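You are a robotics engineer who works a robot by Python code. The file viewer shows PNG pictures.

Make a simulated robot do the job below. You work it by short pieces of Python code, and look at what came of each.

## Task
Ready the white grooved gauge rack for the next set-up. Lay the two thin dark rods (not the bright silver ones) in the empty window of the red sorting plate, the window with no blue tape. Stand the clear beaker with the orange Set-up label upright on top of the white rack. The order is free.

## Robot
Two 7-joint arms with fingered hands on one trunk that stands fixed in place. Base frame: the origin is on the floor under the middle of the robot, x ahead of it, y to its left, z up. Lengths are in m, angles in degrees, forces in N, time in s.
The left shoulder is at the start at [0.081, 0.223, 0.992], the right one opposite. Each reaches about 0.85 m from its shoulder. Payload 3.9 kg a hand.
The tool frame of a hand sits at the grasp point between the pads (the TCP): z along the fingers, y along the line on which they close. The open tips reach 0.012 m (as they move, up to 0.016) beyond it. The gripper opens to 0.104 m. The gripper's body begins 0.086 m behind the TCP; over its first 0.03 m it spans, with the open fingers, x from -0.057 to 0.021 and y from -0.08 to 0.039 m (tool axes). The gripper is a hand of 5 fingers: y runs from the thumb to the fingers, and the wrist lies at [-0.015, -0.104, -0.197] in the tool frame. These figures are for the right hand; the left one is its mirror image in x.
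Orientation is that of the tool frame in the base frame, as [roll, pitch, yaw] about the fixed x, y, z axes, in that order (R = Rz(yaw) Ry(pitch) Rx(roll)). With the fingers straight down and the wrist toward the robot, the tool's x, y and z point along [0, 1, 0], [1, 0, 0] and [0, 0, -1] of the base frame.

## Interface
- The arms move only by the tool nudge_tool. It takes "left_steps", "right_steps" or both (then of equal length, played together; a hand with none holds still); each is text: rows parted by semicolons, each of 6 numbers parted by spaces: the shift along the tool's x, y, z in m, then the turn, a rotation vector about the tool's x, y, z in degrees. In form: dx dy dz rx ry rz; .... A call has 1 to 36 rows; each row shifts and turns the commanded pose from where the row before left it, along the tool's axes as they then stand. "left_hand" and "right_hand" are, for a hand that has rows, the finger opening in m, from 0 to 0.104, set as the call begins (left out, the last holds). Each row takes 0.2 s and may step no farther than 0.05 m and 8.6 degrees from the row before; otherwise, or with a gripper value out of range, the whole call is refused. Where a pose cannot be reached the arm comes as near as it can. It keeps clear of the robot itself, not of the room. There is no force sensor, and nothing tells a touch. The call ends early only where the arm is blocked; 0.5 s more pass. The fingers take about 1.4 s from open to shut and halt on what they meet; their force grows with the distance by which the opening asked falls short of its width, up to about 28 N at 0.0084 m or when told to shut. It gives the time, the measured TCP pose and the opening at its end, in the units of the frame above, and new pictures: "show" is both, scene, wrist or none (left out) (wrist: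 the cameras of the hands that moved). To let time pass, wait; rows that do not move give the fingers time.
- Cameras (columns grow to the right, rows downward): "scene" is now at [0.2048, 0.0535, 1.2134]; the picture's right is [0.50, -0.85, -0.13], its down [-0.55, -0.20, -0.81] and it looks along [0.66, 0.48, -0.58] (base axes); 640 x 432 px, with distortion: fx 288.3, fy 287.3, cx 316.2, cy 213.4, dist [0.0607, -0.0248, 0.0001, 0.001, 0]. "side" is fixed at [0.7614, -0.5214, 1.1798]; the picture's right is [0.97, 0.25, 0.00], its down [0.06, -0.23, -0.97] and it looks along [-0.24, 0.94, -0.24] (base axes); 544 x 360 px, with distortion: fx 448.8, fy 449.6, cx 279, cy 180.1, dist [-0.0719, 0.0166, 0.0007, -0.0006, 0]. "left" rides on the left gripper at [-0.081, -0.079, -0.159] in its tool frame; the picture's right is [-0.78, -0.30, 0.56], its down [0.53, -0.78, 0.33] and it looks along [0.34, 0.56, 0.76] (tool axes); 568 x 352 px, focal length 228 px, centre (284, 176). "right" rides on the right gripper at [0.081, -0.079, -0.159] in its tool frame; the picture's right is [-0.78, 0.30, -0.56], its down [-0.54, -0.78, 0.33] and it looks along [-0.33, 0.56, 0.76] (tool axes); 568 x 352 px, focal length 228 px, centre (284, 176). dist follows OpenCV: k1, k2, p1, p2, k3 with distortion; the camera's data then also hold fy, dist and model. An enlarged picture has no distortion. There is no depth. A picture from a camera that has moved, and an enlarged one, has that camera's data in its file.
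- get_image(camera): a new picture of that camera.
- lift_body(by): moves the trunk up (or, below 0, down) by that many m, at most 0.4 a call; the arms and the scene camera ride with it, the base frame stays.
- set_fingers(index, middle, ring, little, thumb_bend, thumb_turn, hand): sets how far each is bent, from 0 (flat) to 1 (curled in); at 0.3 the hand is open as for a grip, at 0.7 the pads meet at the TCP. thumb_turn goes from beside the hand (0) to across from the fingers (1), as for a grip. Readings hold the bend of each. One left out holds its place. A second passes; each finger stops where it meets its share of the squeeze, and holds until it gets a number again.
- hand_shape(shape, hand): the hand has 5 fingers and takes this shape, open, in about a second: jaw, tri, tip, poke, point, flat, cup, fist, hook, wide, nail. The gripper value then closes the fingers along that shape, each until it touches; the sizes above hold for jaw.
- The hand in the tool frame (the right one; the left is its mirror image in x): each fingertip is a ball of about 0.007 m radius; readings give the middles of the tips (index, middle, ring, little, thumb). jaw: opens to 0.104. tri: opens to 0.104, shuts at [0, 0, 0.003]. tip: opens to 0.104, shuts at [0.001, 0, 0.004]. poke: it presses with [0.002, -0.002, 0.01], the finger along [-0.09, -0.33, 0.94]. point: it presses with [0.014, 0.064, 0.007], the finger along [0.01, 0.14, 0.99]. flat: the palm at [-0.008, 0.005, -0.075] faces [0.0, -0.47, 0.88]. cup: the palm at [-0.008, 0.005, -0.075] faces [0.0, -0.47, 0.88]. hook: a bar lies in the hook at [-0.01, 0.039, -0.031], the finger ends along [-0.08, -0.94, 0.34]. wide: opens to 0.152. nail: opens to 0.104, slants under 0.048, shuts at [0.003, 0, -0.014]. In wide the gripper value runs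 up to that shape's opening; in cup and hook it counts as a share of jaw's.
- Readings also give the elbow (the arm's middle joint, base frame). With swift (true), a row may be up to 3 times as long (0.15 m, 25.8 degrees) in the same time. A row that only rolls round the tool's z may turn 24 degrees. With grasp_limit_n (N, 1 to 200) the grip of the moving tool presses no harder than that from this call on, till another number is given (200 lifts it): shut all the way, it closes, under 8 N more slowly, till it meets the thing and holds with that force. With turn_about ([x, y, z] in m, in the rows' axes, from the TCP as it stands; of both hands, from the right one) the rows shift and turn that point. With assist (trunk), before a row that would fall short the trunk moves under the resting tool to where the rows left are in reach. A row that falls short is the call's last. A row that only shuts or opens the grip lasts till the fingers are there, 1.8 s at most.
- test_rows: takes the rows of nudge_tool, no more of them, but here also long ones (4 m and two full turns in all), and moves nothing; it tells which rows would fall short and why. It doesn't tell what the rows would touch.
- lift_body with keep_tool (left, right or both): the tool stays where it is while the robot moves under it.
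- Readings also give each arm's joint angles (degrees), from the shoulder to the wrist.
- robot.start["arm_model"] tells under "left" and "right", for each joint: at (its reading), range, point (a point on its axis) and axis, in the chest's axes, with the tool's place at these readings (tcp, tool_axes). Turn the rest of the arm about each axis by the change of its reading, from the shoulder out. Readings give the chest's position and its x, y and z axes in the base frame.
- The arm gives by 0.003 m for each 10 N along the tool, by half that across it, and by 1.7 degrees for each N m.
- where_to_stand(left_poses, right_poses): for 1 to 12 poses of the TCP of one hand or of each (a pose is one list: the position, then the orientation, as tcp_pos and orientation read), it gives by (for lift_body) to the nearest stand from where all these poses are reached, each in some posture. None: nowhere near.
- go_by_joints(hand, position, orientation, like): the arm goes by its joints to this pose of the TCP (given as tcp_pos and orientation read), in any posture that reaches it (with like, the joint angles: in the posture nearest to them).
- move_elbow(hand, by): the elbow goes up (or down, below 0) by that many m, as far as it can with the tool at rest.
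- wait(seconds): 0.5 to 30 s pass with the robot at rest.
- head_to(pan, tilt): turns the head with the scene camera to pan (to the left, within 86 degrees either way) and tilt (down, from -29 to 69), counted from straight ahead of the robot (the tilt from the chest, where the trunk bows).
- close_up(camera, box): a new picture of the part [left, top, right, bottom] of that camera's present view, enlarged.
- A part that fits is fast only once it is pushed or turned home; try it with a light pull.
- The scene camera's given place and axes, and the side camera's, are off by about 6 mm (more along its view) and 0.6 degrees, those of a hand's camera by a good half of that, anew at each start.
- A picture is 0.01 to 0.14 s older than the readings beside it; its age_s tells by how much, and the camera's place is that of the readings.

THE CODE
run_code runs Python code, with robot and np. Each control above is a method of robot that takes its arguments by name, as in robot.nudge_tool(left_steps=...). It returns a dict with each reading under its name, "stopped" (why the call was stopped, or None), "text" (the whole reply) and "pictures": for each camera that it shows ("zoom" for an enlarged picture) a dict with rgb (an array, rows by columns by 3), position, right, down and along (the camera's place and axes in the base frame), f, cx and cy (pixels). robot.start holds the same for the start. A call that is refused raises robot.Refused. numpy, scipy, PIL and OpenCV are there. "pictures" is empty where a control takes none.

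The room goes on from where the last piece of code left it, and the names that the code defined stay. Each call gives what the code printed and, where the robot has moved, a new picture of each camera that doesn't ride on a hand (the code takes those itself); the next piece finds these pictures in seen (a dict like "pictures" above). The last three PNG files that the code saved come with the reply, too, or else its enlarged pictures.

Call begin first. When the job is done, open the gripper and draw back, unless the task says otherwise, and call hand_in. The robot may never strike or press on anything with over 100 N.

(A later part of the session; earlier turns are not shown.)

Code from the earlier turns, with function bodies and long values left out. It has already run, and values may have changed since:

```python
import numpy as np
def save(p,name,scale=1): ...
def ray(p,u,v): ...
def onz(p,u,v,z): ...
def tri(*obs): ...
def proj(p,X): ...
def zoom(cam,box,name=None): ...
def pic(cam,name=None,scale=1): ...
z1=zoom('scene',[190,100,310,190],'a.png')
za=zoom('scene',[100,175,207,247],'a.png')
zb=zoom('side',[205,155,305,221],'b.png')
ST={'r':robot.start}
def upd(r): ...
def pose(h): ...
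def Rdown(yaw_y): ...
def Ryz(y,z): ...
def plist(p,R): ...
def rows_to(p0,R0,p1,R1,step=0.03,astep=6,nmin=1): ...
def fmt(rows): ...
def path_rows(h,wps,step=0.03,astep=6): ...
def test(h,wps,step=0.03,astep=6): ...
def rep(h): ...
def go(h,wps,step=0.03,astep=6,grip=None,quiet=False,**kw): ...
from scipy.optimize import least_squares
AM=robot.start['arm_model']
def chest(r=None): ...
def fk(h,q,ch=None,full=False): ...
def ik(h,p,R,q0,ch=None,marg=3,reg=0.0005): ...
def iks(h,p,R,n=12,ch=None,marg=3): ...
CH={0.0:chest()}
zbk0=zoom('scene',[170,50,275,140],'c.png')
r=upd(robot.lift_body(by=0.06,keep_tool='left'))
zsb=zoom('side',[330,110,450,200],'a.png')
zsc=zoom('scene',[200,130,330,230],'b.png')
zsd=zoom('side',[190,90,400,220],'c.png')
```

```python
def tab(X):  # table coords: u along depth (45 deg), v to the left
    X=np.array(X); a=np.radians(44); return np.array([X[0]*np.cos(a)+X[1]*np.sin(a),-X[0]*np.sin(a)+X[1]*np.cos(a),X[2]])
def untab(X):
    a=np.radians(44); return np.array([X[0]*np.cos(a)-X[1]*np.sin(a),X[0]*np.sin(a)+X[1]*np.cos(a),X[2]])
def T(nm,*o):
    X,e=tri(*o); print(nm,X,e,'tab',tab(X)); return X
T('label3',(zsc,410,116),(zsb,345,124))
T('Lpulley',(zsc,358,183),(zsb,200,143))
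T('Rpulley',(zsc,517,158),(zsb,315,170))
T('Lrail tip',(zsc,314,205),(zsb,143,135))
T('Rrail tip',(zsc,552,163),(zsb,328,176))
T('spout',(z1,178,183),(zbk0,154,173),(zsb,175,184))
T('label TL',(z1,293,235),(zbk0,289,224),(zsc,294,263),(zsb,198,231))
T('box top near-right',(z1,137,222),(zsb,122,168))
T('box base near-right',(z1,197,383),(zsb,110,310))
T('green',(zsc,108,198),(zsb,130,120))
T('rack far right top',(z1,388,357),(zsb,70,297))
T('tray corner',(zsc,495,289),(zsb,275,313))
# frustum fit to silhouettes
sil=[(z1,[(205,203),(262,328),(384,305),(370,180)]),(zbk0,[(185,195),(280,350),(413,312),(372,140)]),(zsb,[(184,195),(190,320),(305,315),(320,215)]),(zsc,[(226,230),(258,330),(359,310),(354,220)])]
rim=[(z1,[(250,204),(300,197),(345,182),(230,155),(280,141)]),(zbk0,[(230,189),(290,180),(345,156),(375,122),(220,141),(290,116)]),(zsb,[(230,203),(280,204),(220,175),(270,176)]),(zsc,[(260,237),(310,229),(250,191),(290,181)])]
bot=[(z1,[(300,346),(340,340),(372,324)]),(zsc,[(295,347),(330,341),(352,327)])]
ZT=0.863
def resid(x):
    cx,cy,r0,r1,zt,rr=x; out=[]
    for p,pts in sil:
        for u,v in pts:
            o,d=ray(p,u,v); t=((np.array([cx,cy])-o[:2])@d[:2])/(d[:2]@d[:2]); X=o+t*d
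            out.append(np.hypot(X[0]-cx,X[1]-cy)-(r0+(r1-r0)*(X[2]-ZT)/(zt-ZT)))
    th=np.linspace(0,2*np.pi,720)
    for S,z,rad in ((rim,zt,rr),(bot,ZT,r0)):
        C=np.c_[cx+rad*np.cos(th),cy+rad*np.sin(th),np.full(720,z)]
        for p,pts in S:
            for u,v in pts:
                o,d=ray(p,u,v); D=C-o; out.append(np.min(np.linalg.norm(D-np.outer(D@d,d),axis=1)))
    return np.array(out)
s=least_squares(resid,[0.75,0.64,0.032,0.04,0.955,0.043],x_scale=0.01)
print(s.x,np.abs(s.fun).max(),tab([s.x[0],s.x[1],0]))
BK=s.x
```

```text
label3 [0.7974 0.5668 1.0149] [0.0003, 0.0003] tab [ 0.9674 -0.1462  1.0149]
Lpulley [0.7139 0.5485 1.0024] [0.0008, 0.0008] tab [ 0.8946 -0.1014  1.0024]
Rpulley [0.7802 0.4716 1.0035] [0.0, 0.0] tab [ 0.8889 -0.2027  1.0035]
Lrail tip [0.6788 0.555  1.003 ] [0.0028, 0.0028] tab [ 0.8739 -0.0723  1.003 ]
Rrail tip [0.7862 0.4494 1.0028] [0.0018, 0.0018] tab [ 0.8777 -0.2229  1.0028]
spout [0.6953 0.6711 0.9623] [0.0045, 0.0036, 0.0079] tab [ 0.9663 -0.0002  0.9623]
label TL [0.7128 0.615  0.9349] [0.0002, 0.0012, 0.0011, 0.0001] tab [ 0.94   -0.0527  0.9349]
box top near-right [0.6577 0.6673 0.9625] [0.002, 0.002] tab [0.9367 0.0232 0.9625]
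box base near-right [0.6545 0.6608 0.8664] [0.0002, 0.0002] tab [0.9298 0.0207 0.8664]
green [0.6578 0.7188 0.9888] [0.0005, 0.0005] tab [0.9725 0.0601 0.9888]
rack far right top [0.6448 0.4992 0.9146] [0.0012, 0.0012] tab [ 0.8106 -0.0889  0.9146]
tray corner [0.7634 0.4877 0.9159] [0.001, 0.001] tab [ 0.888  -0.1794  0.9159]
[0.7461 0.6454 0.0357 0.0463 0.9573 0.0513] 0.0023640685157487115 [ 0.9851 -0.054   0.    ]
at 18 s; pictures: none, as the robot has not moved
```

```python
r=upd(robot.lift_body(by=-0.06,keep_tool='left')); rep('left'); print(r['chest position'])
A_=np.array([0.4107,0.6674,0.906]);B_=np.array([0.484,0.599,0.906])
def up(p,dz): return np.array(p)+[0,0,dz]
W1=untab([0.570,-0.493,0.865]);W2=untab([0.570,-0.449,0.865])
for nm,P in (('B',B_),('A',A_)):
  for yy in (137.8,-42.2):
    print('----',nm,yy)
    wps=[(up(P,0.14),Rdown(47)),(up(P,0.12),Rdown(yy)),(P,Rdown(yy)),(up(P,0.1),Rdown(yy)),([0.5,0.45,1.0],Rdown(47 if yy>0 else yy)),([0.6,0.25,0.98],Rdown(0 if yy>0 else yy)),(up(W1,0.08),Rdown(-44)),(W1,Rdown(-44))]
    r=robot.test_rows(left_steps=fmt(path_rows('left',wps,10,170))); print(r['text'].split('\n')[0])
print(r.keys())
```

```text
left t 19.2 pos [0.3522, 0.3875, 1.0704] ori [-179.9, 0.1, 90.0] w 0.0167 q [30.1, 99.7, 37.6, 116.3, 105.5, -100.4, 32.5] elb [0.0784, 0.544, 1.0661] stopped None
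[0.0413, 0.0001, 1.0053]
---- B 137.8
left hand would fall short: row 7, 8 (row 7: joint 2 at its end (1 is at the shoulder); short by 0.14 m and 24.0 degrees; another posture of the arm reaches the last pose; with assist the robot looks for a place from which the rows are in reach)
---- B -42.2
left hand would fall short: row 7, 8 (row 7: joint 2 at its end (1 is at the shoulder); short by 0.145 m and 1.0 degrees; another posture of the arm reaches the last pose; with assist the robot looks for a place from which the rows are in reach)
---- A 137.8
left hand would fall short: row 7, 8 (row 7: joint 2 at its end (1 is at the shoulder); short by 0.141 m and 24.0 degrees; another posture of the arm reaches the last pose; with assist the robot looks for a place from which the rows are in reach)
---- A -42.2
left hand would fall short: row 7, 8 (row 7: joint 2 at its end (1 is at the shoulder); short by 0.143 m and 1.0 degrees; another posture of the arm reaches the last pose; with assist the robot looks for a place from which the rows are in reach)
dict_keys(['stopped', 'text', 'left hand would fall short', 'left fingertips at the last pose, as now bent (base frame)', 'pictures'])
at 19 s; pictures: scene, side
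```

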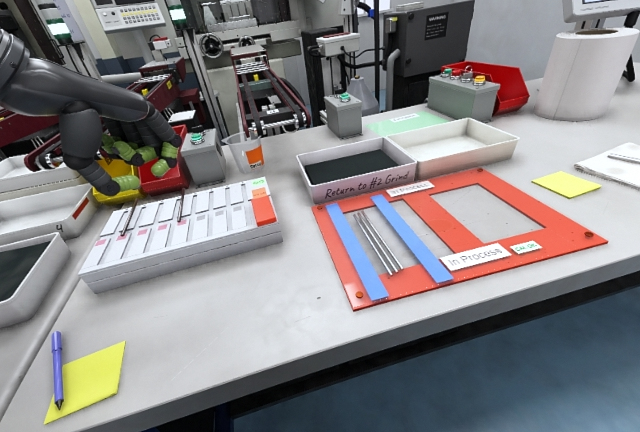

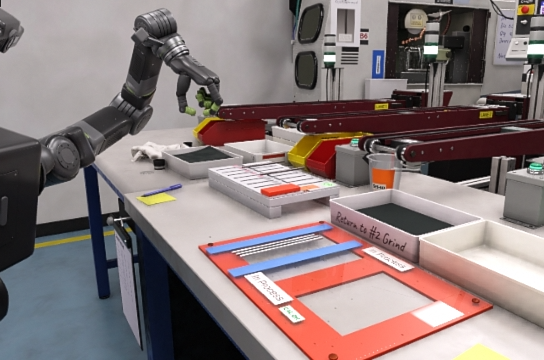

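```python
def manifold(h,p,R,ch=None,n=40,marg=0):
    rg=np.array(AM[h]['range']); rng=np.random.default_rng(1); out=[]
    for i in range(n):
        q0=rng.uniform(rg[:,0],rg[:,1]); 
        if q0[5]>0: q0[5]*=-1
        q,e,a=ik(h,np.array(p),R,q0,ch,marg,reg=0.0002)
        if e<0.002 and a<0.5 and q[5]<0: out.append(q)
    out.sort(key=lambda q:q[2]); return out
for nm,P,yy in (('W1',W1,-44),('B',B_,-42.2),('A',A_,-42.2),('A',A_,137.8)):
    print('---',nm,yy)
    last=None
    for q in manifold('left',P,Rdown(yy),n=70):
        if last is None or abs(q[2]-last)>9:
            print(q.round(0),fk('left',q,full=True)[2][3].round(3)); last=q[2]
```

```text
--- W1 -44
[112.   5. -97.  29. 114. -59. -23.] [0.404 0.23  1.039]
[109.   5. -86.  29. 102. -62. -22.] [0.406 0.23  1.028]
[107.   5. -75.  29.  91. -65. -22.] [0.407 0.228 1.016]
[104.   3. -62.  29.  78. -68. -22.] [0.407 0.223 1.003]
[100.   0. -42.  29.  60. -73. -24.] [0.407 0.21  0.987]
[ 98.  -2. -30.  29.  48. -76. -26.] [0.406 0.2   0.979]
[ 99. -17.  35.  29. -13. -81. -42.] [0.395 0.135 0.983]
[100. -19.  44.  29. -22. -80. -45.] [0.394 0.128 0.989]
[102. -20.  54.  29. -31. -79. -47.] [0.392 0.122 0.997]
[107. -23.  76.  29. -50. -76. -51.] [0.388 0.113 1.017]
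[117. -21. 120.  29. -88. -66. -55.] [0.385 0.119 1.058]
--- B -42.2
[121.  78. -89.  54. 116. -90. -63.] [0.162 0.538 1.022]
[102.  77. -62.  54. 108. -94. -61.] [0.169 0.537 1.003]
[ -28.  142.  -45.   54. -134.  -82. -108.] [0.258 0.432 1.174]
[ -22.  137.  -34.   54. -150.  -78. -102.] [0.229 0.453 1.174]
[ -18.  131.  -24.   54. -164.  -75.  -96.] [0.206 0.472 1.166]
[  77.   66.   -9.   54.   80. -109.  -60.] [0.21  0.519 0.951]
[-13. 117.   3.  54. 162. -75. -79.] [0.165 0.512 1.121]
[-20. 108.  28.  54. 141. -80. -70.] [0.155 0.53  1.079]
[-27. 105.  43.  54. 133. -83. -68.] [0.155 0.534 1.062]
[-32. 104.  52.  54. 129. -84. -66.] [0.155 0.535 1.053]
[-43. 102.  68.  54. 123. -87. -64.] [0.158 0.537 1.039]
[ 118.   27.   85.   54.  -67. -115. -115.] [0.354 0.386 1.066]
[ 129.   27.  100.   54.  -88. -105. -117.] [0.337 0.388 1.111]
[ 138.   29.  113.   54. -104.  -96. -116.] [0.314 0.398 1.143]
[ 145.   33.  124.   54. -118.  -89. -113.] [0.289 0.412 1.162]
--- A -42.2
[127.  83. -91.  44. 114. -99. -74.] [0.136 0.543 1.021]
[ -42.  138.  -73.   44. -105. -103. -119.] [0.272 0.455 1.122]
[ -33.  135.  -62.   44. -121.  -96. -117.] [0.248 0.463 1.14 ]
[ -26.  132.  -52.   44. -136.  -91. -113.] [0.224 0.474 1.148]
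[ -20.  129.  -42.   44. -150.  -88. -108.] [0.201 0.485 1.149]
[ -15.  124.  -33.   44. -164.  -86. -103.] [0.179 0.497 1.143]
[  78.   74.  -10.   44.   81. -113.  -73.] [0.172 0.535 0.973]
[ -5. 110.  -0.  44. 154. -87. -86.] [0.134 0.53  1.094]
[-13. 102.  29.  44. 133. -92. -79.] [0.129 0.54  1.056]
[-21. 100.  44.  44. 126. -95. -77.] [0.13  0.542 1.044]
[-27.  99.  53.  44. 123. -96. -76.] [0.131 0.543 1.038]
[-40.  98.  72.  44. 118. -98. -75.] [0.134 0.543 1.028]
[ 123.   41.   87.   44.  -75. -115. -119.] [0.301 0.45  1.076]
[ 133.   41.   99.   44.  -94. -107. -120.] [0.285 0.451 1.107]
[ 144.   44.  115.   44. -116.  -98. -118.] [0.256 0.46  1.135]
--- A 137.8
[ 149.   69. -137.   66.   74. -115.  121.] [0.183 0.521 1.081]
[-23. 147. -27.  66. 135. -77. 111.] [0.255 0.407 1.203]
[-19. 141. -18.  66. 124. -83. 116.] [0.233 0.432 1.195]
[-17. 130.  -1.  66. 106. -94. 121.] [0.204 0.473 1.166]
[ -17.  124.    8.   66.   97. -100.  122.] [0.194 0.49  1.146]
[ -20.  120.   18.   66.   90. -105.  123.] [0.187 0.503 1.126]
[ -23.  116.   28.   66.   83. -110.  122.] [0.184 0.512 1.106]
[  87.   25.   40.   66.  -79. -112.   53.] [0.362 0.371 0.924]
[  93.   19.   52.   66.  -94. -102.   52.] [0.381 0.342 0.952]
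[ 106.   12.   71.   66. -115.  -88.   56.] [0.395 0.309 1.011]
[ 116.   10.   85.   66. -132.  -79.   62.] [0.391 0.298 1.063]
[147.  21. 133.  66. 164. -69.  97.] [0.308 0.351 1.192]
[155.  29. 147.  66. 143. -74. 108.] [0.27  0.389 1.204]
at 19 s; pictures: none, as the robot has not moved
```

```python
T('yellow lip right',(za,202,55),(zsd,297,190))
T('red lip left',(za,236,45),(zsd,301,190))
T('red lip right',(za,470,2),(zsd,349,203))
T('rodA far',(za,212,133),(zb,432,35))
T('rodB far',(za,487,67),(zb,543,70))
sc=pic('scene','a.png',2)
Rp=Rdown(-42.2)
H=np.array([0.45,0.52,1.06])
q0=np.array(ST['r']['left_joint angles'])
q1,e,a=ik('left',H,Rp,np.array([105,75,-60,60,105,-95,-60.]),reg=0.002);print(q1,e,a)
for s_ in np.linspace(0,1,9):
    P,R,pts=fk('left',q0+(q1-q0)*s_,full=True); print(round(s_,2),P,R.apply([0,0,1]),'elbow',pts[3],'wrist',pts[5])
```

```text
yellow lip right [0.5019 0.8043 0.9107] [0.0, 0.0] tab [0.9198 0.23   0.9107]
red lip left [0.5097 0.789  0.914 ] [0.0001, 0.0001] tab [0.9147 0.2135 0.914 ]
red lip right [0.5758 0.7222 0.913 ] [0.0027, 0.0027] tab [0.9159 0.1196 0.913 ]
rodA far [0.4575 0.7191 0.9175] [0.0002, 0.0002] tab [0.8286 0.1994 0.9175]
rodB far [0.5314 0.6513 0.9168] [0.0003, 0.0003] tab [0.8347 0.0994 0.9168]
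[ 121.0396   72.8267  -56.0415   65.3763  102.2426 -111.199   -37.7915] 8.183637360549525e-06 0.002734000090066322
0.0 [0.3523 0.384  1.0729] [-0.0001  0.0031 -1.    ] elbow [0.0758 0.5419 1.0661] wrist [0.2479 0.3983 1.2703]
0.12 [0.3558 0.4193 1.0729] [-0.005  -0.0452 -0.999 ] elbow [0.0744 0.5457 1.0453] wrist [0.2531 0.4475 1.2696]
0.25 [0.3622 0.449  1.0672] [-0.011  -0.0881 -0.9961] elbow [0.0805 0.548  1.0264] wrist [0.2621 0.4923 1.2626]
0.38 [0.3725 0.4721 1.0587] [-0.0182 -0.1194 -0.9927] elbow [0.0929 0.5487 1.0117] wrist [0.2765 0.5303 1.2522]
0.5 [0.3866 0.4887 1.05  ] [-0.0252 -0.1343 -0.9906] elbow [0.1101 0.5478 1.0028] wrist [0.296  0.5598 1.2419]
0.62 [0.4035 0.4998 1.044 ] [-0.0296 -0.1299 -0.9911] elbow [0.13   0.5453 1.001 ] wrist [0.3194 0.5804 1.2351]
0.75 [0.4212 0.5071 1.0428] [-0.0285 -0.1052 -0.994 ] elbow [0.1504 0.5413 1.0068] wrist [0.3439 0.5929 1.2345]
0.88 [0.4375 0.5131 1.0479] [-0.0191 -0.061  -0.998 ] elbow [0.169  0.5359 1.0203] wrist [0.3662 0.5991 1.2417]
1.0 [0.45 0.52 1.06] [ 0. -0. -1.] elbow [0.1835 0.5292 1.0406] wrist [0.3828 0.6013 1.2573]
at 19 s; pictures: a.png
```

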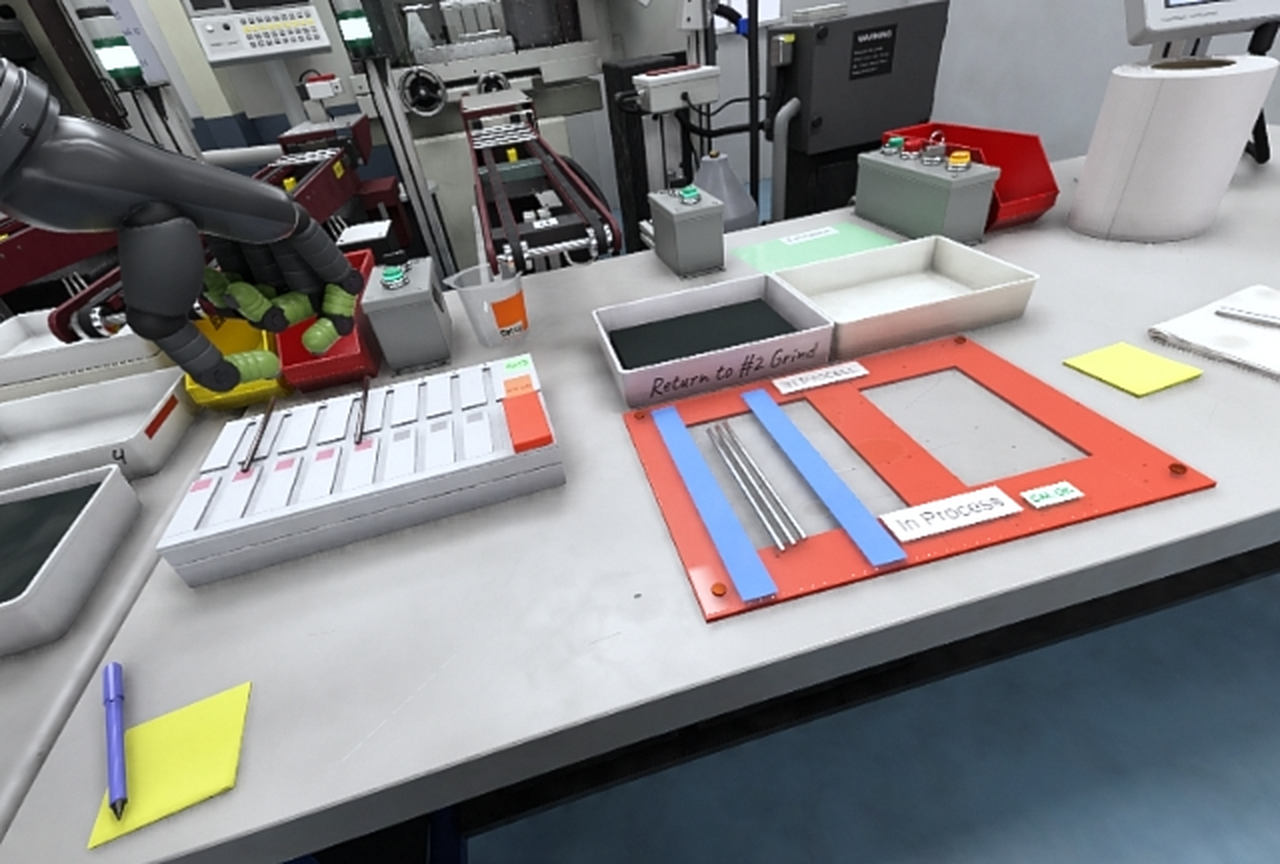

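```python
H=np.array([0.45,0.52,1.02])
q1,e,a=ik('left',H,Rp,np.array([112,72,-62,60,105,-95,-50.]),reg=0.002);print(q1,e,a)
r=upd(robot.go_by_joints(hand='left',position=list(H),orientation=list(Rp.as_euler('xyz',degrees=True)),like=list(map(float,q1)))); rep('left')
for nm,P in (('B',B_),('A',A_)):
    yy=-42.2
    wps=[(up(P,0.07),Rdown(yy)),(P,Rdown(yy)),(up(P,0.07),Rdown(yy)),([0.5,0.45,0.98],Rdown(yy)),([0.6,0.25,0.96],Rdown(yy)),(up(W1,0.06),Rdown(-44)),(W1,Rdown(-44))]
    r=robot.test_rows(left_steps=fmt(path_rows('left',wps,10,170))); print(r['text'].split('\n')[0])
l1=pic('left','a.png',2)
```

```text
[ 116.3311   78.458   -59.9769   71.6994  106.9178 -104.03    -38.7557] 7.500428472807002e-06 0.0016500278655437912
left t 22.8 pos [0.4506, 0.5209, 1.019] ori [-179.9, 0.2, 48.0] w 0.0167 q [109.0, 77.6, -50.4, 72.5, 104.7, -105.8, -37.4] elb [0.162, 0.5396, 1.0202] stopped None
every row is in reach
every row is in reach
at 23 s; pictures: scene, side, a.png
```

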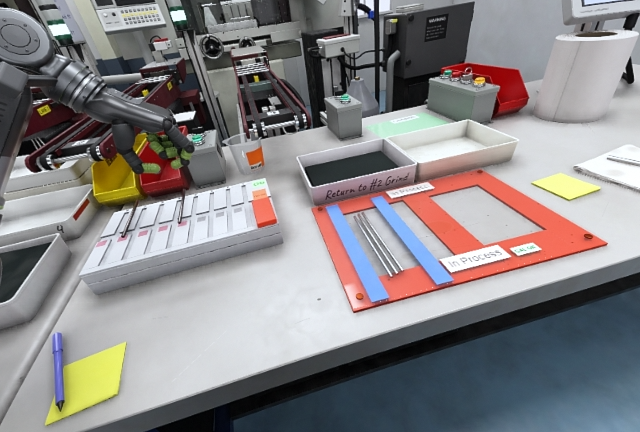

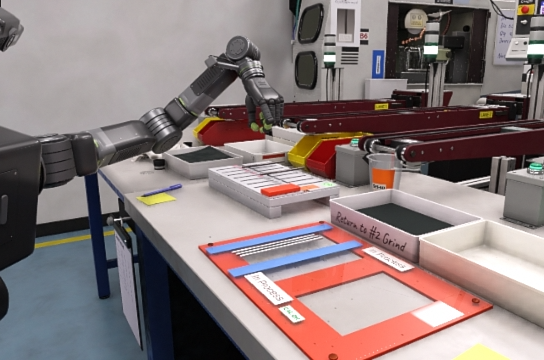

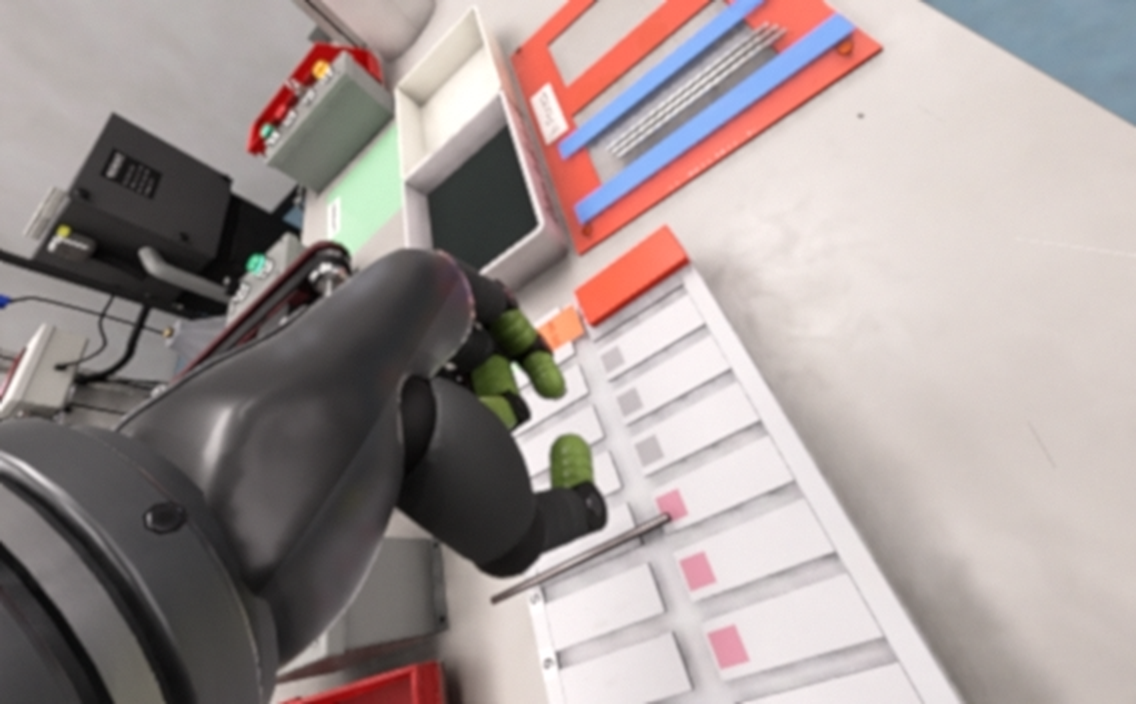

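```python
print(onz(l1,669/2,516/2,0.917),onz(l1,493/2,600/2,0.917))
zl1=zoom('left',[230,230,350,320],'a.png')
r=upd(robot.head_to(pan=55,tilt=25))
go('left',[(up(B_,0.055),Rp)])
l2=pic('left','b.png',2)
sc=pic('scene')
c=proj(sc,B_);print(c)
zs2=zoom('scene',[int(c[0]-60),int(c[1]-60),int(c[0]+60),int(c[1]+30)],'c.png')
```

```text
[0.4401 0.5433 0.917 ] [0.5342 0.6467 0.917 ]
left t 25.7 pos [0.4816, 0.599, 0.9607] ori [-179.9, -0.2, 47.5] w 0.0167 q [106.2, 72.3, -51.4, 50.0, 97.7, -104.3, -58.2] elb [0.1919, 0.5293, 1.0174] stopped None
[321.4016 187.7314]
at 26 s; pictures: scene, side, a.png, b.png, c.png
```

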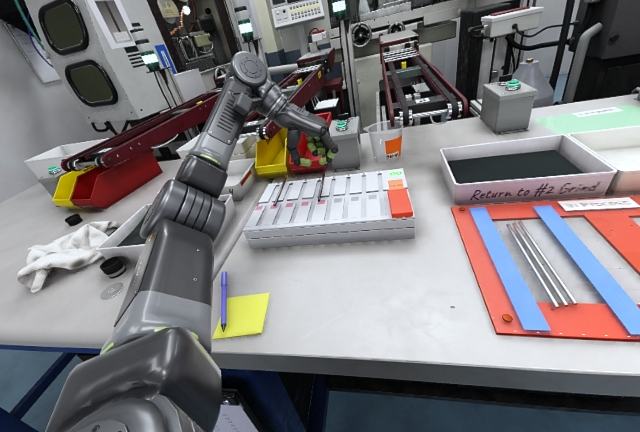

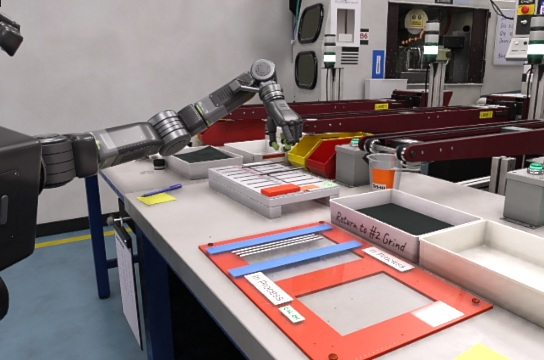

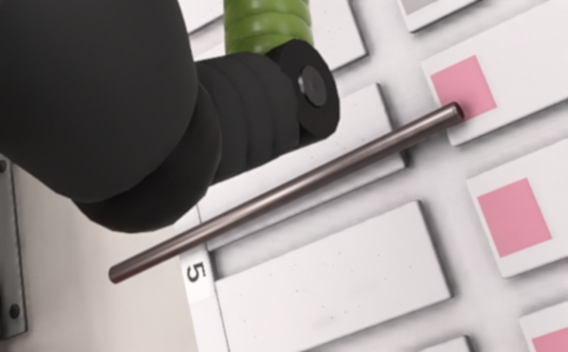

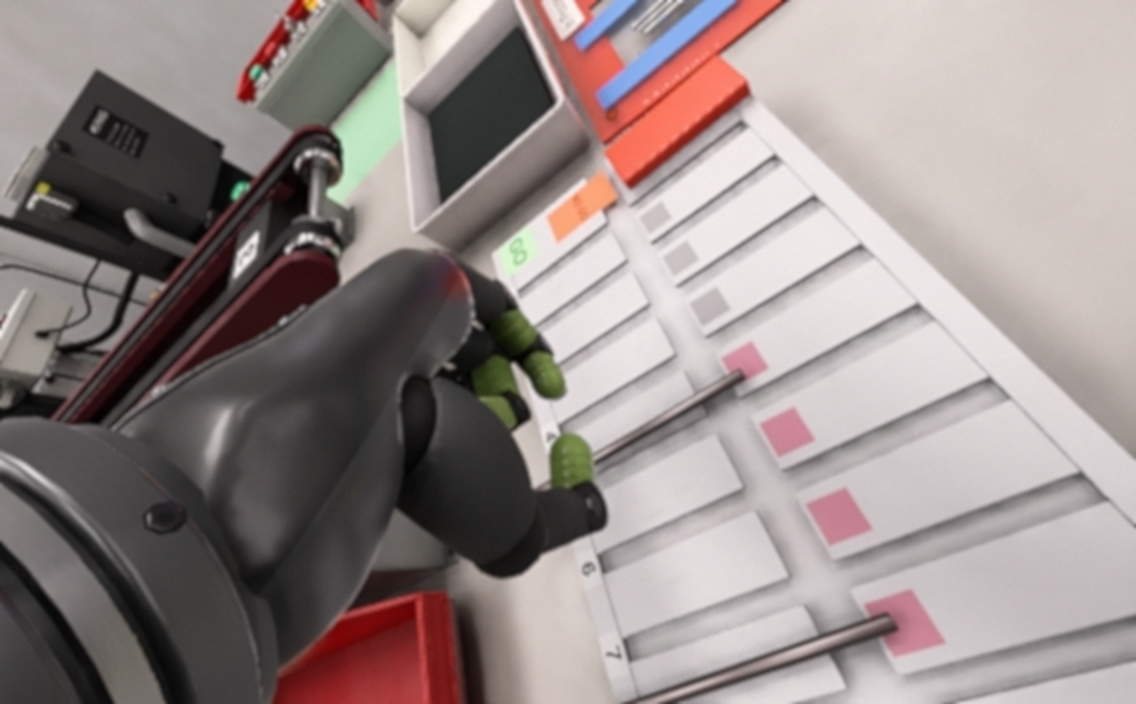

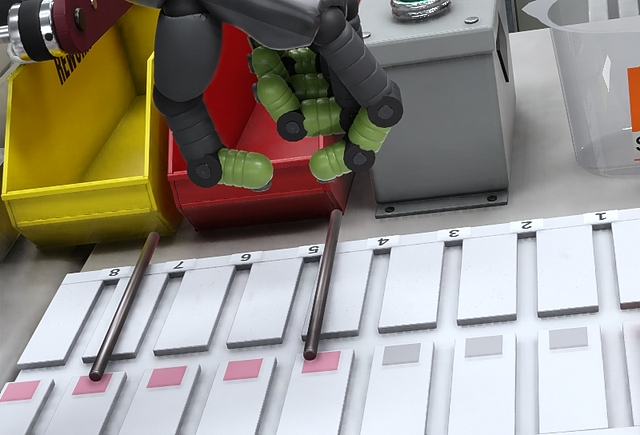

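```python
def tips(h='left'):
    P,R=pose(h); return [P+R.apply(t) for t in ST['r'][h+'_fingertips']]
zd2=zoom('side',[240,122,330,182],'a.png')
zl2=zoom('left',[250,150,390,250],'b.png')
tp=tips()
print(tp[0],tp[4])
for p in (zs2,zd2,zl2): print(proj(p,tp[0]),proj(p,tp[4]))
```

```text
[0.49   0.5867 0.9745] [0.4679 0.6082 0.9747]
[320.1538 164.2688] [254.9039 172.1801]
[268.3586 170.6415] [231.3126 159.4814]
[126.6212 177.3792] [162.6232 300.1075]
at 26 s; pictures: a.png, b.png
```

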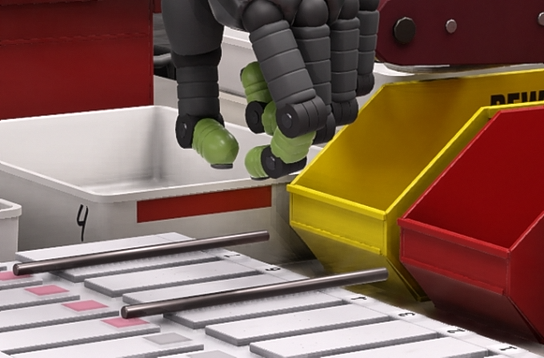

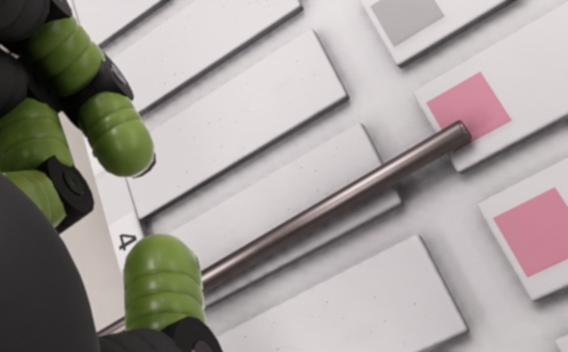

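```python
def calib(p,pairs):
    # shift of camera position so that given 3D points fall on the given pixels
    sh=[]
    for X,(u,v) in pairs:
        o,d=ray(p,u,v); D=X-o; sh.append(D-d*(D@d))
    return np.mean(sh,0)
def shifted(p,s):
    q=dict(p); q['position']=np.array(p['position'])+s; return q
s_sc=calib(zs2,[(tp[0],(324,165)),(tp[4],(257,172))])
s_sd=calib(zd2,[(tp[0],(259,163)),(tp[4],(222,149))])
s_l=calib(zl2,[(tp[0],(124,148)),(tp[4],(161,270))])
s_lt=pose('left')[1].inv().apply(s_l)
print(s_sc,s_sd,s_l,s_lt)
a_=shifted(zs2,s_sc);b_=shifted(zd2,s_sd);c_=shifted(zl2,s_l);d_=shifted(zl1,s_l)
Bn=T('Bnear',(a_,310,355),(b_,124,311),(c_,463,133),(d_,458,113))
Bf=T('Bfar',(a_,336,213),(b_,387,274),(d_,112,275))
T('Bnear',(a_,310,355),(b_,124,311));T('Bfar',(a_,336,213),(b_,387,274))
An=T('Anear',(a_,95,376),(b_,16,269),(shifted(l2,s_l),891/2,624/2))
Af=T('Afar',(a_,153,236),(b_,268,235))
for n_,f_ in ((Bn,Bf),(An,Af)): print((n_+f_)/2,np.linalg.norm(f_-n_),np.degrees(np.arctan2(*(f_-n_)[1::-1])))
T('pad corner',(a_,359,331),(b_,205,326),(c_,362,124))
T('pink',(a_,321,361),(b_,124,323),(c_,469,107))
```

```text
[-0.001   0.0008  0.0004] [ 0.0041  0.0004 -0.0038] [-0.0023  0.0059 -0.0017] [ 0.0028 -0.0057  0.0017]
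Bnear [0.439  0.5498 0.9125] [0.0012, 0.0012, 0.0008, 0.0009] tab [0.6977 0.0905 0.9125]
Bfar [0.534  0.6542 0.9128] [0.0003, 0.0003, 0.0004] tab [0.8386 0.0997 0.9128]
Bnear [0.4396 0.5488 0.913 ] [0.0009, 0.0009] tab [0.6974 0.0894 0.913 ]
Bfar [0.5338 0.6535 0.9129] [0.0, 0.0] tab [0.838  0.0993 0.9129]
Anear [0.3658 0.6197 0.9128] [0.0006, 0.0011, 0.0011] tab [0.6936 0.1917 0.9128]
Afar [0.4604 0.7241 0.913 ] [0.0003, 0.0003] tab [0.8342 0.2011 0.913 ]
[0.4865 0.602  0.9127] 0.14119741003082045 47.70768940220995
[0.4131 0.6719 0.9129] 0.14091153043513602 47.82752346252107
pad corner [0.4712 0.554  0.9069] [0.0006, 0.0035, 0.0031] tab [0.7237 0.0712 0.9069]
pink [0.4408 0.5423 0.9102] [0.0004, 0.0012, 0.0012] tab [0.6938 0.0839 0.9102]
at 26 s; pictures: none, as the robot has not moved
```

```python
Bc=(Bn+Bf)/2; Ac=(An+Af)/2
Rp=Rdown(-42.3)
def tcp_for(c,R,z,off=(-0.0028,-0.001,0)):
    p=np.array(c)-R.apply(off); p[2]=z; return p
def fine(h,p,R,n=2,tol=0.0006,**kw):
    for i in range(n):
        P,Rc=pose(h)
        if np.linalg.norm(P-p)<tol and np.degrees((Rc.inv()*R).magnitude())<0.4: break
        go(h,[(p,R)],step=0.01,quiet=True,**kw)
    rep(h)
def views(X,names=('a.png','b.png','c.png'),hs=45,hd=40):
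    out=[]
    for cam,nm,hw in (('scene',names[0],hs),('side',names[1],hd)):
        p=pic(cam); c=proj(p,X); H_,W_=p['rgb'].shape[:2]
        hh=hw*H_/W_
        x0=int(np.clip(c[0]-hw,0,W_-2*hw));y0=int(np.clip(c[1]-hh,0,H_-2*hh))
        out.append(zoom(cam,[x0,y0,int(x0+2*hw),int(y0+2*hh)],nm))
    out.append(zoom('left',[220,160,360,260],names[2]))
    return out
p=tcp_for(Bc,Rp,0.914)
go('left',[(up(p,0.02),Rp),(p,Rp)],step=0.01)
fine('left',p,Rp)
V=views(Bc)
print(ST['r']['left_fingertips'])
```

```text
left t 27.2 pos [0.4898, 0.6002, 0.9151] ori [180.0, -0.1, 47.7] w 0.0167 q [103.1, 75.2, -58.7, 52.0, 104.8, -96.9, -60.5] elb [0.1804, 0.5365, 1.0033] stopped None
left t 28.4 pos [0.4874, 0.6041, 0.9158] ori [180.0, -0.1, 47.7] w 0.0167 q [102.9, 75.5, -58.5, 52.0, 104.8, -97.0, -60.7] elb [0.1794, 0.5343, 1.003] stopped None
[[-0.0033, 0.0145, -0.0138], [0.0088, -0.004, -0.0472], [0.0242, -0.007, -0.0563], [0.0372, -0.0079, -0.0624], [-0.0024, -0.0163, -0.014]]
at 28 s; pictures: scene, side, a.png, b.png, c.png
```

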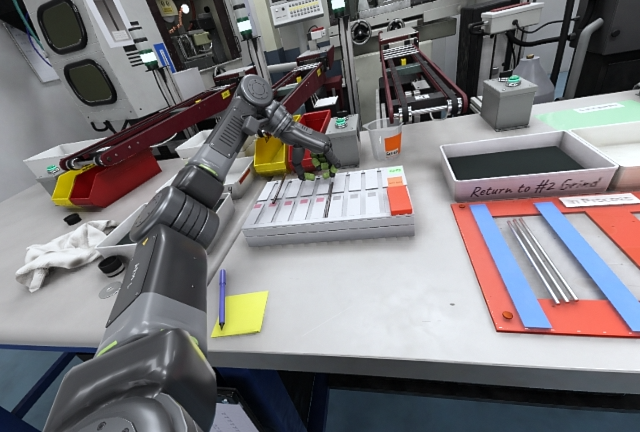

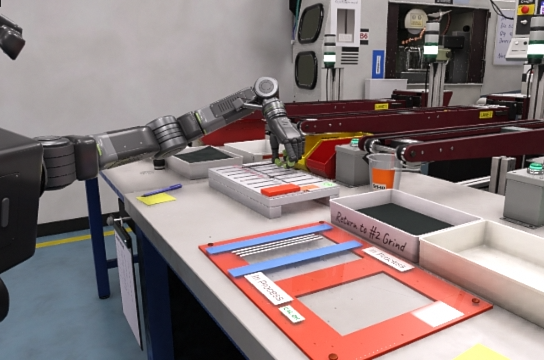

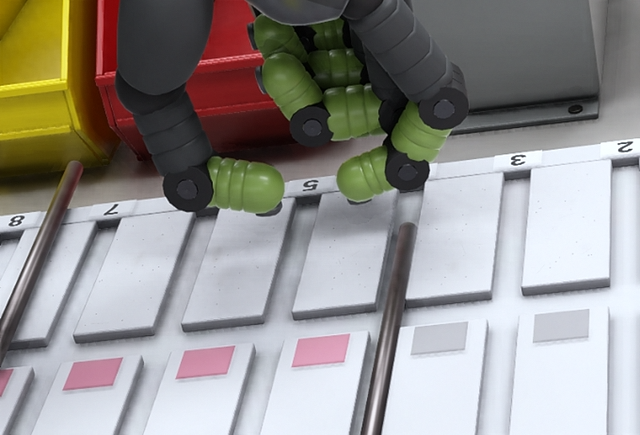

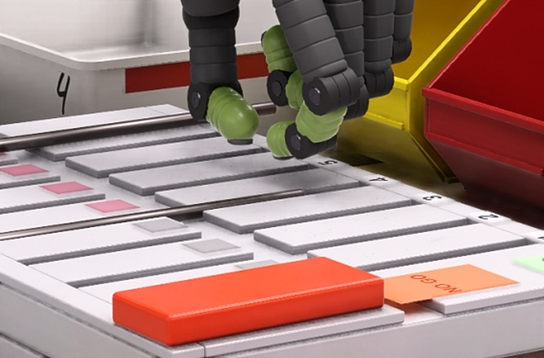

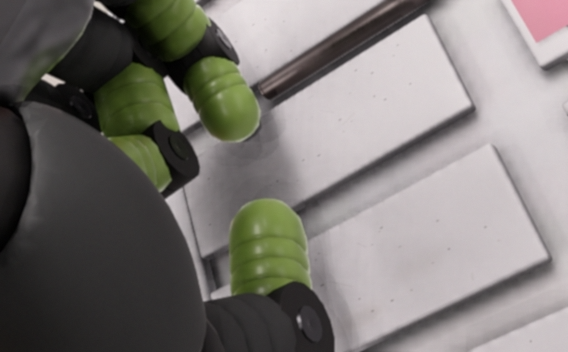

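```python
print(ST['r']['text'])
P,R=pose('left')
go('left',[(up(P,0.05),Rp)],step=0.01)
zs3=zoom('scene',[235,130,425,260],'a.png')
zd3=zoom('side',[205,140,345,232],'b.png')
l3=pic('left','c.png',2)
```

```text
clock: 28.4
left_tcp_pos: [0.4874, 0.6041, 0.9158]
left_orientation: [180.0, -0.1, 47.7]
left_width: 0.0167
left_shape: nail
left_bend: [0.73, 0.93, 0.95, 0.96, 0.5, 1.0]
left_fingertips: [[-0.0033, 0.0145, -0.0138], [0.0088, -0.004, -0.0472], [0.0242, -0.007, -0.0563], [0.0372, -0.0079, -0.0624], [-0.0024, -0.0163, -0.014]]
left_joint angles: [102.9, 75.5, -58.5, 52.0, 104.8, -97.0, -60.7]
left_elbow: [0.1794, 0.5343, 1.003]
right_tcp_pos: [0.4169, -0.3524, 1.0861]
right_orientation: [-174.7, 1.7, 70.3]
right_width: 0.1037
right_shape: jaw
right_bend: [0.3, 0.3, 0.3, 0.3, 0.3, 0.97]
right_fingertips: [[0.0065, 0.0579, 0.0029], [-0.0111, 0.0592, 0.0041], [-0.0284, 0.0595, 0.0002], [-0.0429, 0.0572, -0.019], [-0.0002, -0.0596, 0.002]]
right_joint angles: [148.7, 66.5, -83.1, 107.6, -87.2, 115.1, -123.9]
right_elbow: [0.186, -0.5187, 1.0993]
left joints allow a turn about the tool's z of: [20.0, -190.0]
trunk travel left (down, up): [-0.126, 0.266]
chest position: [0.043, 0.0008, 1.0017]
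chest axes: [[0.9687, -0.0002, -0.2482], [0.0, 1.0, -0.0009], [0.2482, 0.0008, 0.9687]]
head pan, tilt: [55.0, 25.0]
left t 29.9 pos [0.4887, 0.6032, 0.9666] ori [179.8, 0.6, 47.7] w 0.0167 q [112.8, 69.9, -56.7, 44.2, 97.3, -105.5, -60.2] elb [0.2073, 0.5261, 1.0206] stopped None
at 30 s; pictures: scene, side, a.png, b.png, c.png
```

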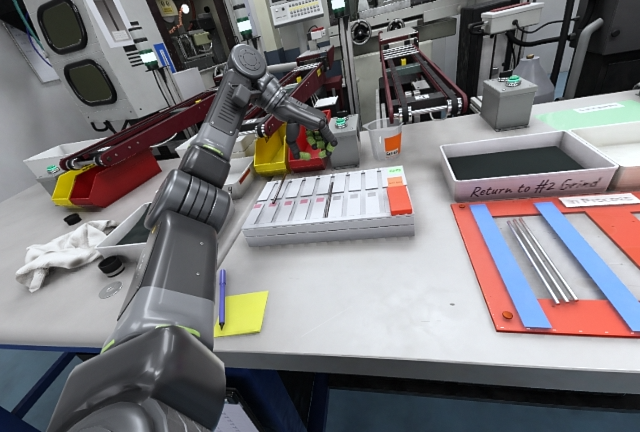

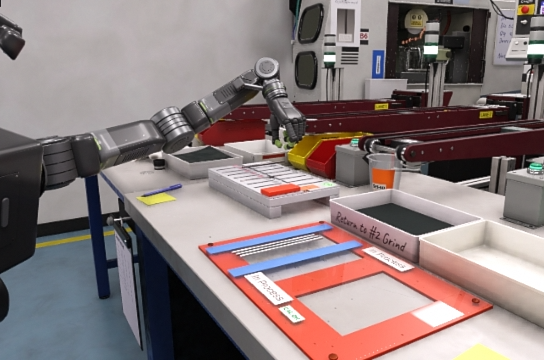

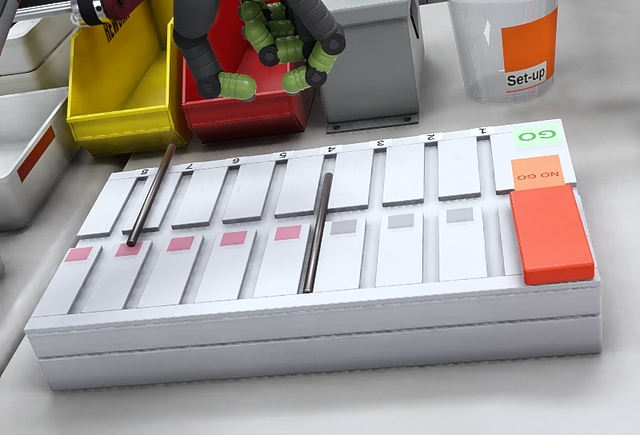

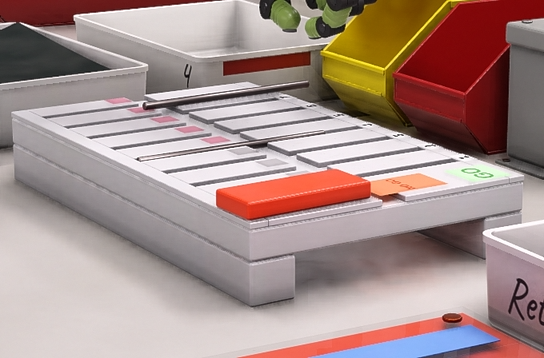

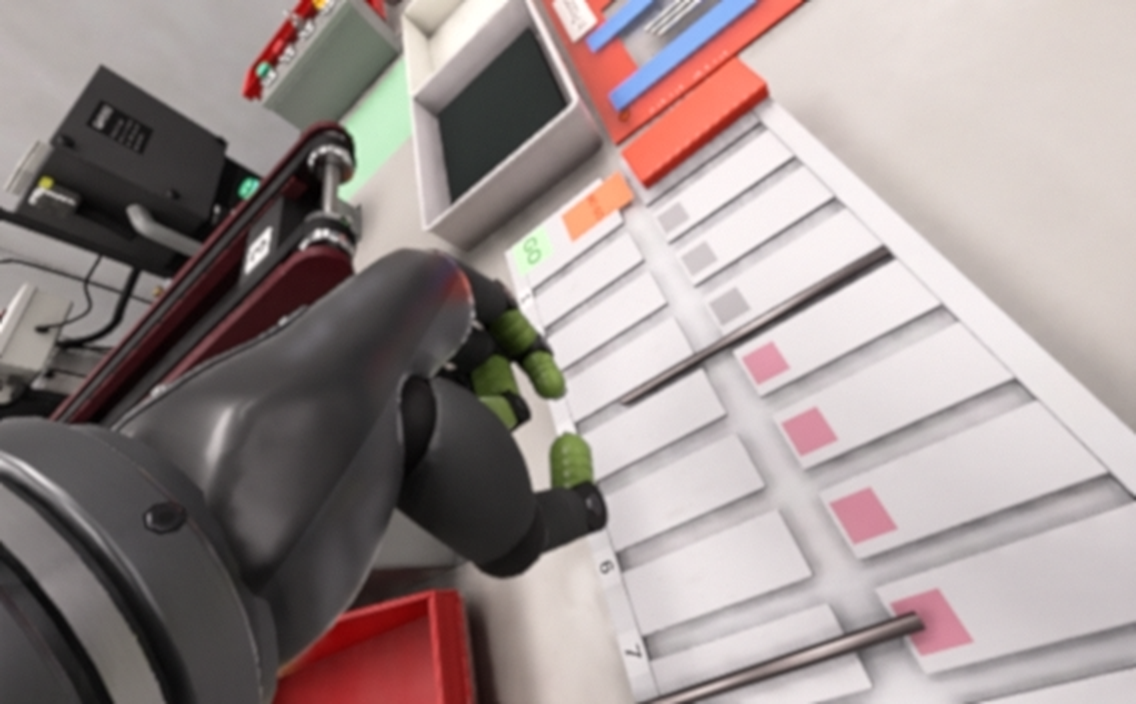

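```python
zs4=zoom('scene',[295,170,365,222],'a.png')
zd4=zoom('side',[232,163,298,197],'b.png')
zl4=zoom('left',[300,115,460,215],'c.png')
```

```text
at 30 s; pictures: a.png, b.png, c.png
```

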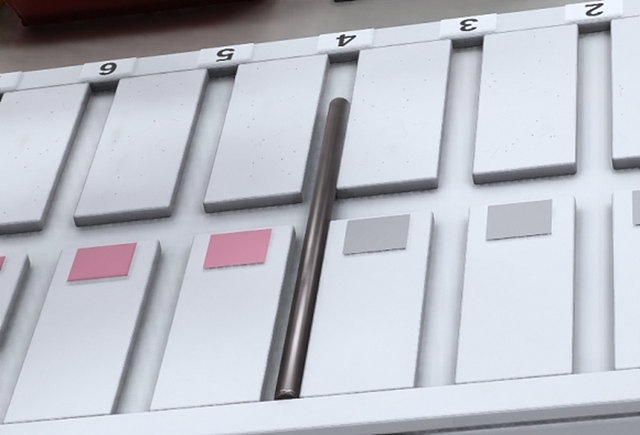

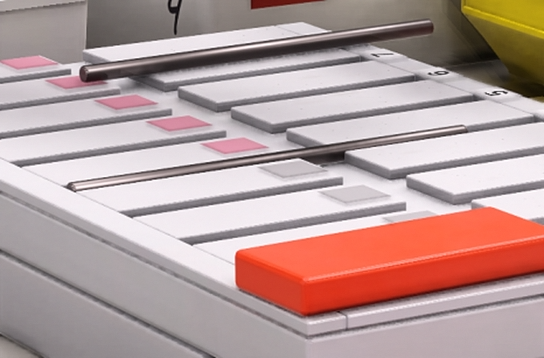

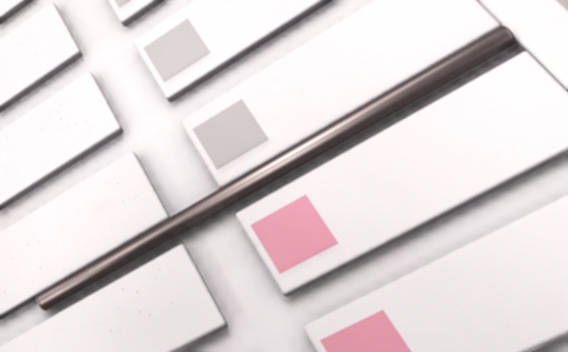

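```python
a_=shifted(zs4,s_sc);b_=shifted(zd4,s_sd);c_=shifted(zl4,pose('left')[1].apply(s_lt))
T('far pad45 near-left top',(a_,204,203),(b_,286,130),(c_,225,325))
T('far pad34 near-right top',(a_,438,177),(b_,407,177),(c_,135,152))
T('near pad45 far-left top',(a_,195,235),(c_,286,292))
T('near pad34 far-right top',(a_,432,212),(b_,342,177),(c_,181,120))
T('pink',(a_,238,248),(b_,235,146),(c_,294,234))
T('grey',(a_,377,235),(b_,294,169),(c_,231,134))
ZS=0.9097
for nm,uv in dict(f45L=(204,203),f45R=(303,191),f34L=(336,189),f34R=(438,177),f23L=(473,173),n45L=(195,235),n45R=(293,226),n34L=(330,221),n34R=(432,212),n23L=(470,208),n45nearR=(276,402),n34nearL=(300,398),f45farR=(328,55),f34farL=(360,50)).items():
    print(nm,tab(onz(a_,*uv,ZS)))
for nm,uv in dict(f45L=(225,325),f45R=(184,244),f34L=(168,216),f34R=(135,152),n45L=(286,292),n45R=(235,212),n34L=(217,185),n34R=(181,120),n45nearR=(526,52),n34nearL=(503,27)).items():
    print('l',nm,tab(onz(c_,*uv,ZS)))
for z in (0.9087,):
    print('rod',tab(onz(a_,287,395,z)),tab(onz(a_,340,104,z)),tab(onz(c_,511,37,z)),tab(onz(c_,41,301,z)))
T('rod near top',(a_,287,389),(b_,70,184))
T('rod far top',(a_,340,98),(b_,464,127))
T('pad corner top',(a_,438,177),(b_,407,177));T('pad corner bottom',(a_,437,188),(b_,407,188))
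```

```text
far pad45 near-left top [0.4501 0.5712 0.909 ] [0.0003, 0.0007, 0.0005] tab [0.7206 0.0983 0.909 ]
far pad34 near-right top [0.4974 0.5287 0.907 ] [0.0013, 0.0033, 0.0031] tab [0.725  0.0348 0.907 ]
near pad45 far-left top [0.4376 0.5581 0.9097] [0.0003, 0.0003] tab [0.7024 0.0974 0.9097]
near pad34 far-right top [0.4832 0.5155 0.9091] [0.0005, 0.0009, 0.0005] tab [0.7057 0.0352 0.9091]
pink [0.4411 0.5429 0.9099] [0.0003, 0.0012, 0.001] tab [0.6945 0.0841 0.9099]
grey [0.467  0.5179 0.9099] [0.0006, 0.0015, 0.001] tab [0.6957 0.0481 0.9099]
f45L [0.7188 0.0977 0.9097]
f45R [0.7204 0.0711 0.9097]
f34L [0.7199 0.0621 0.9097]
f34R [0.7214 0.0353 0.9097]
f23L [0.7218 0.0262 0.9097]
n45L [0.7028 0.0973 0.9097]
n45R [0.703  0.0712 0.9097]
n34L [0.7039 0.0616 0.9097]
n34R [0.704  0.0352 0.9097]
n23L [0.7043 0.0255 0.9097]
n45nearR [0.6249 0.0637 0.9097]
n34nearL [0.6258 0.0582 0.9097]
f45farR [0.7973 0.0747 0.9097]
f34farL [0.7984 0.0654 0.9097]
l f45L [0.72   0.0988 0.9097]
l f45R [0.7204 0.0724 0.9097]
l f34L [0.721  0.0622 0.9097]
l f34R [0.7216 0.0374 0.9097]
l n45L [0.7023 0.0977 0.9097]
l n45R [0.704  0.0709 0.9097]
l n34L [0.7048 0.0608 0.9097]
l n34R [0.7051 0.0357 0.9097]
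l n45nearR [0.6261 0.0687 0.9097]
l n34nearL [0.6262 0.0597 0.9097]
rod [0.6288 0.0619 0.9087] [0.7686 0.0676 0.9087] [0.6261 0.0627 0.9087] [0.7675 0.0669 0.9087]
rod near top [0.4098 0.4814 0.9107] [0.0005, 0.0005] tab [0.6292 0.0616 0.9107]
rod far top [0.5058 0.5816 0.9111] [0.0002, 0.0002] tab [0.7679 0.0671 0.9111]
pad corner top [0.4993 0.5332 0.9057] [0.0006, 0.0006] tab [0.7296 0.0367 0.9057]
pad corner bottom [0.4991 0.5342 0.9021] [0.0006, 0.0006] tab [0.7301 0.0376 0.9021]
at 30 s; pictures: none, as the robot has not moved
```

```python
Rp=Rdown(-43.7)
G=untab([0.712,0.0650,0.9087])
p=tcp_for(G,Rp,0.911)
go('left',[(up(p,0.04),Rp)],step=0.01)
go('left',[(up(p,0.012),Rp)],step=0.006)
fine('left',up(p,0.012),Rp,n=1)
go('left',[(p,Rp)],step=0.004)
print(p)
V=views(G,hs=35,hd=33)
```

```text
left t 31.8 pos [0.4701, 0.5435, 0.9496] ori [-179.8, -0.2, 46.5] w 0.0167 q [101.6, 80.6, -55.2, 70.5, 107.9, -96.4, -47.3] elb [0.1495, 0.5425, 1.0015] stopped None
left t 33.2 pos [0.4693, 0.5417, 0.9228] ori [179.9, -0.4, 46.2] w 0.0167 q [96.9, 83.3, -56.4, 73.4, 111.0, -91.3, -49.0] elb [0.1342, 0.5483, 0.9954] stopped None
left t 34.0 pos [0.4704, 0.5437, 0.9236] ori [179.7, 0.3, 46.1] w 0.0167 q [97.2, 82.8, -56.3, 72.2, 111.0, -92.1, -49.2] elb [0.1373, 0.5461, 0.9959] stopped None
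left t 35.1 pos [0.4683, 0.543, 0.91] ori [-179.7, 0.0, 46.7] w 0.0167 q [95.2, 83.9, -57.0, 73.9, 111.3, -89.6, -49.3] elb [0.1324, 0.5471, 0.995] stopped None
[0.4697 0.5427 0.911 ]
at 35 s; pictures: scene, side, a.png, b.png, c.png
```

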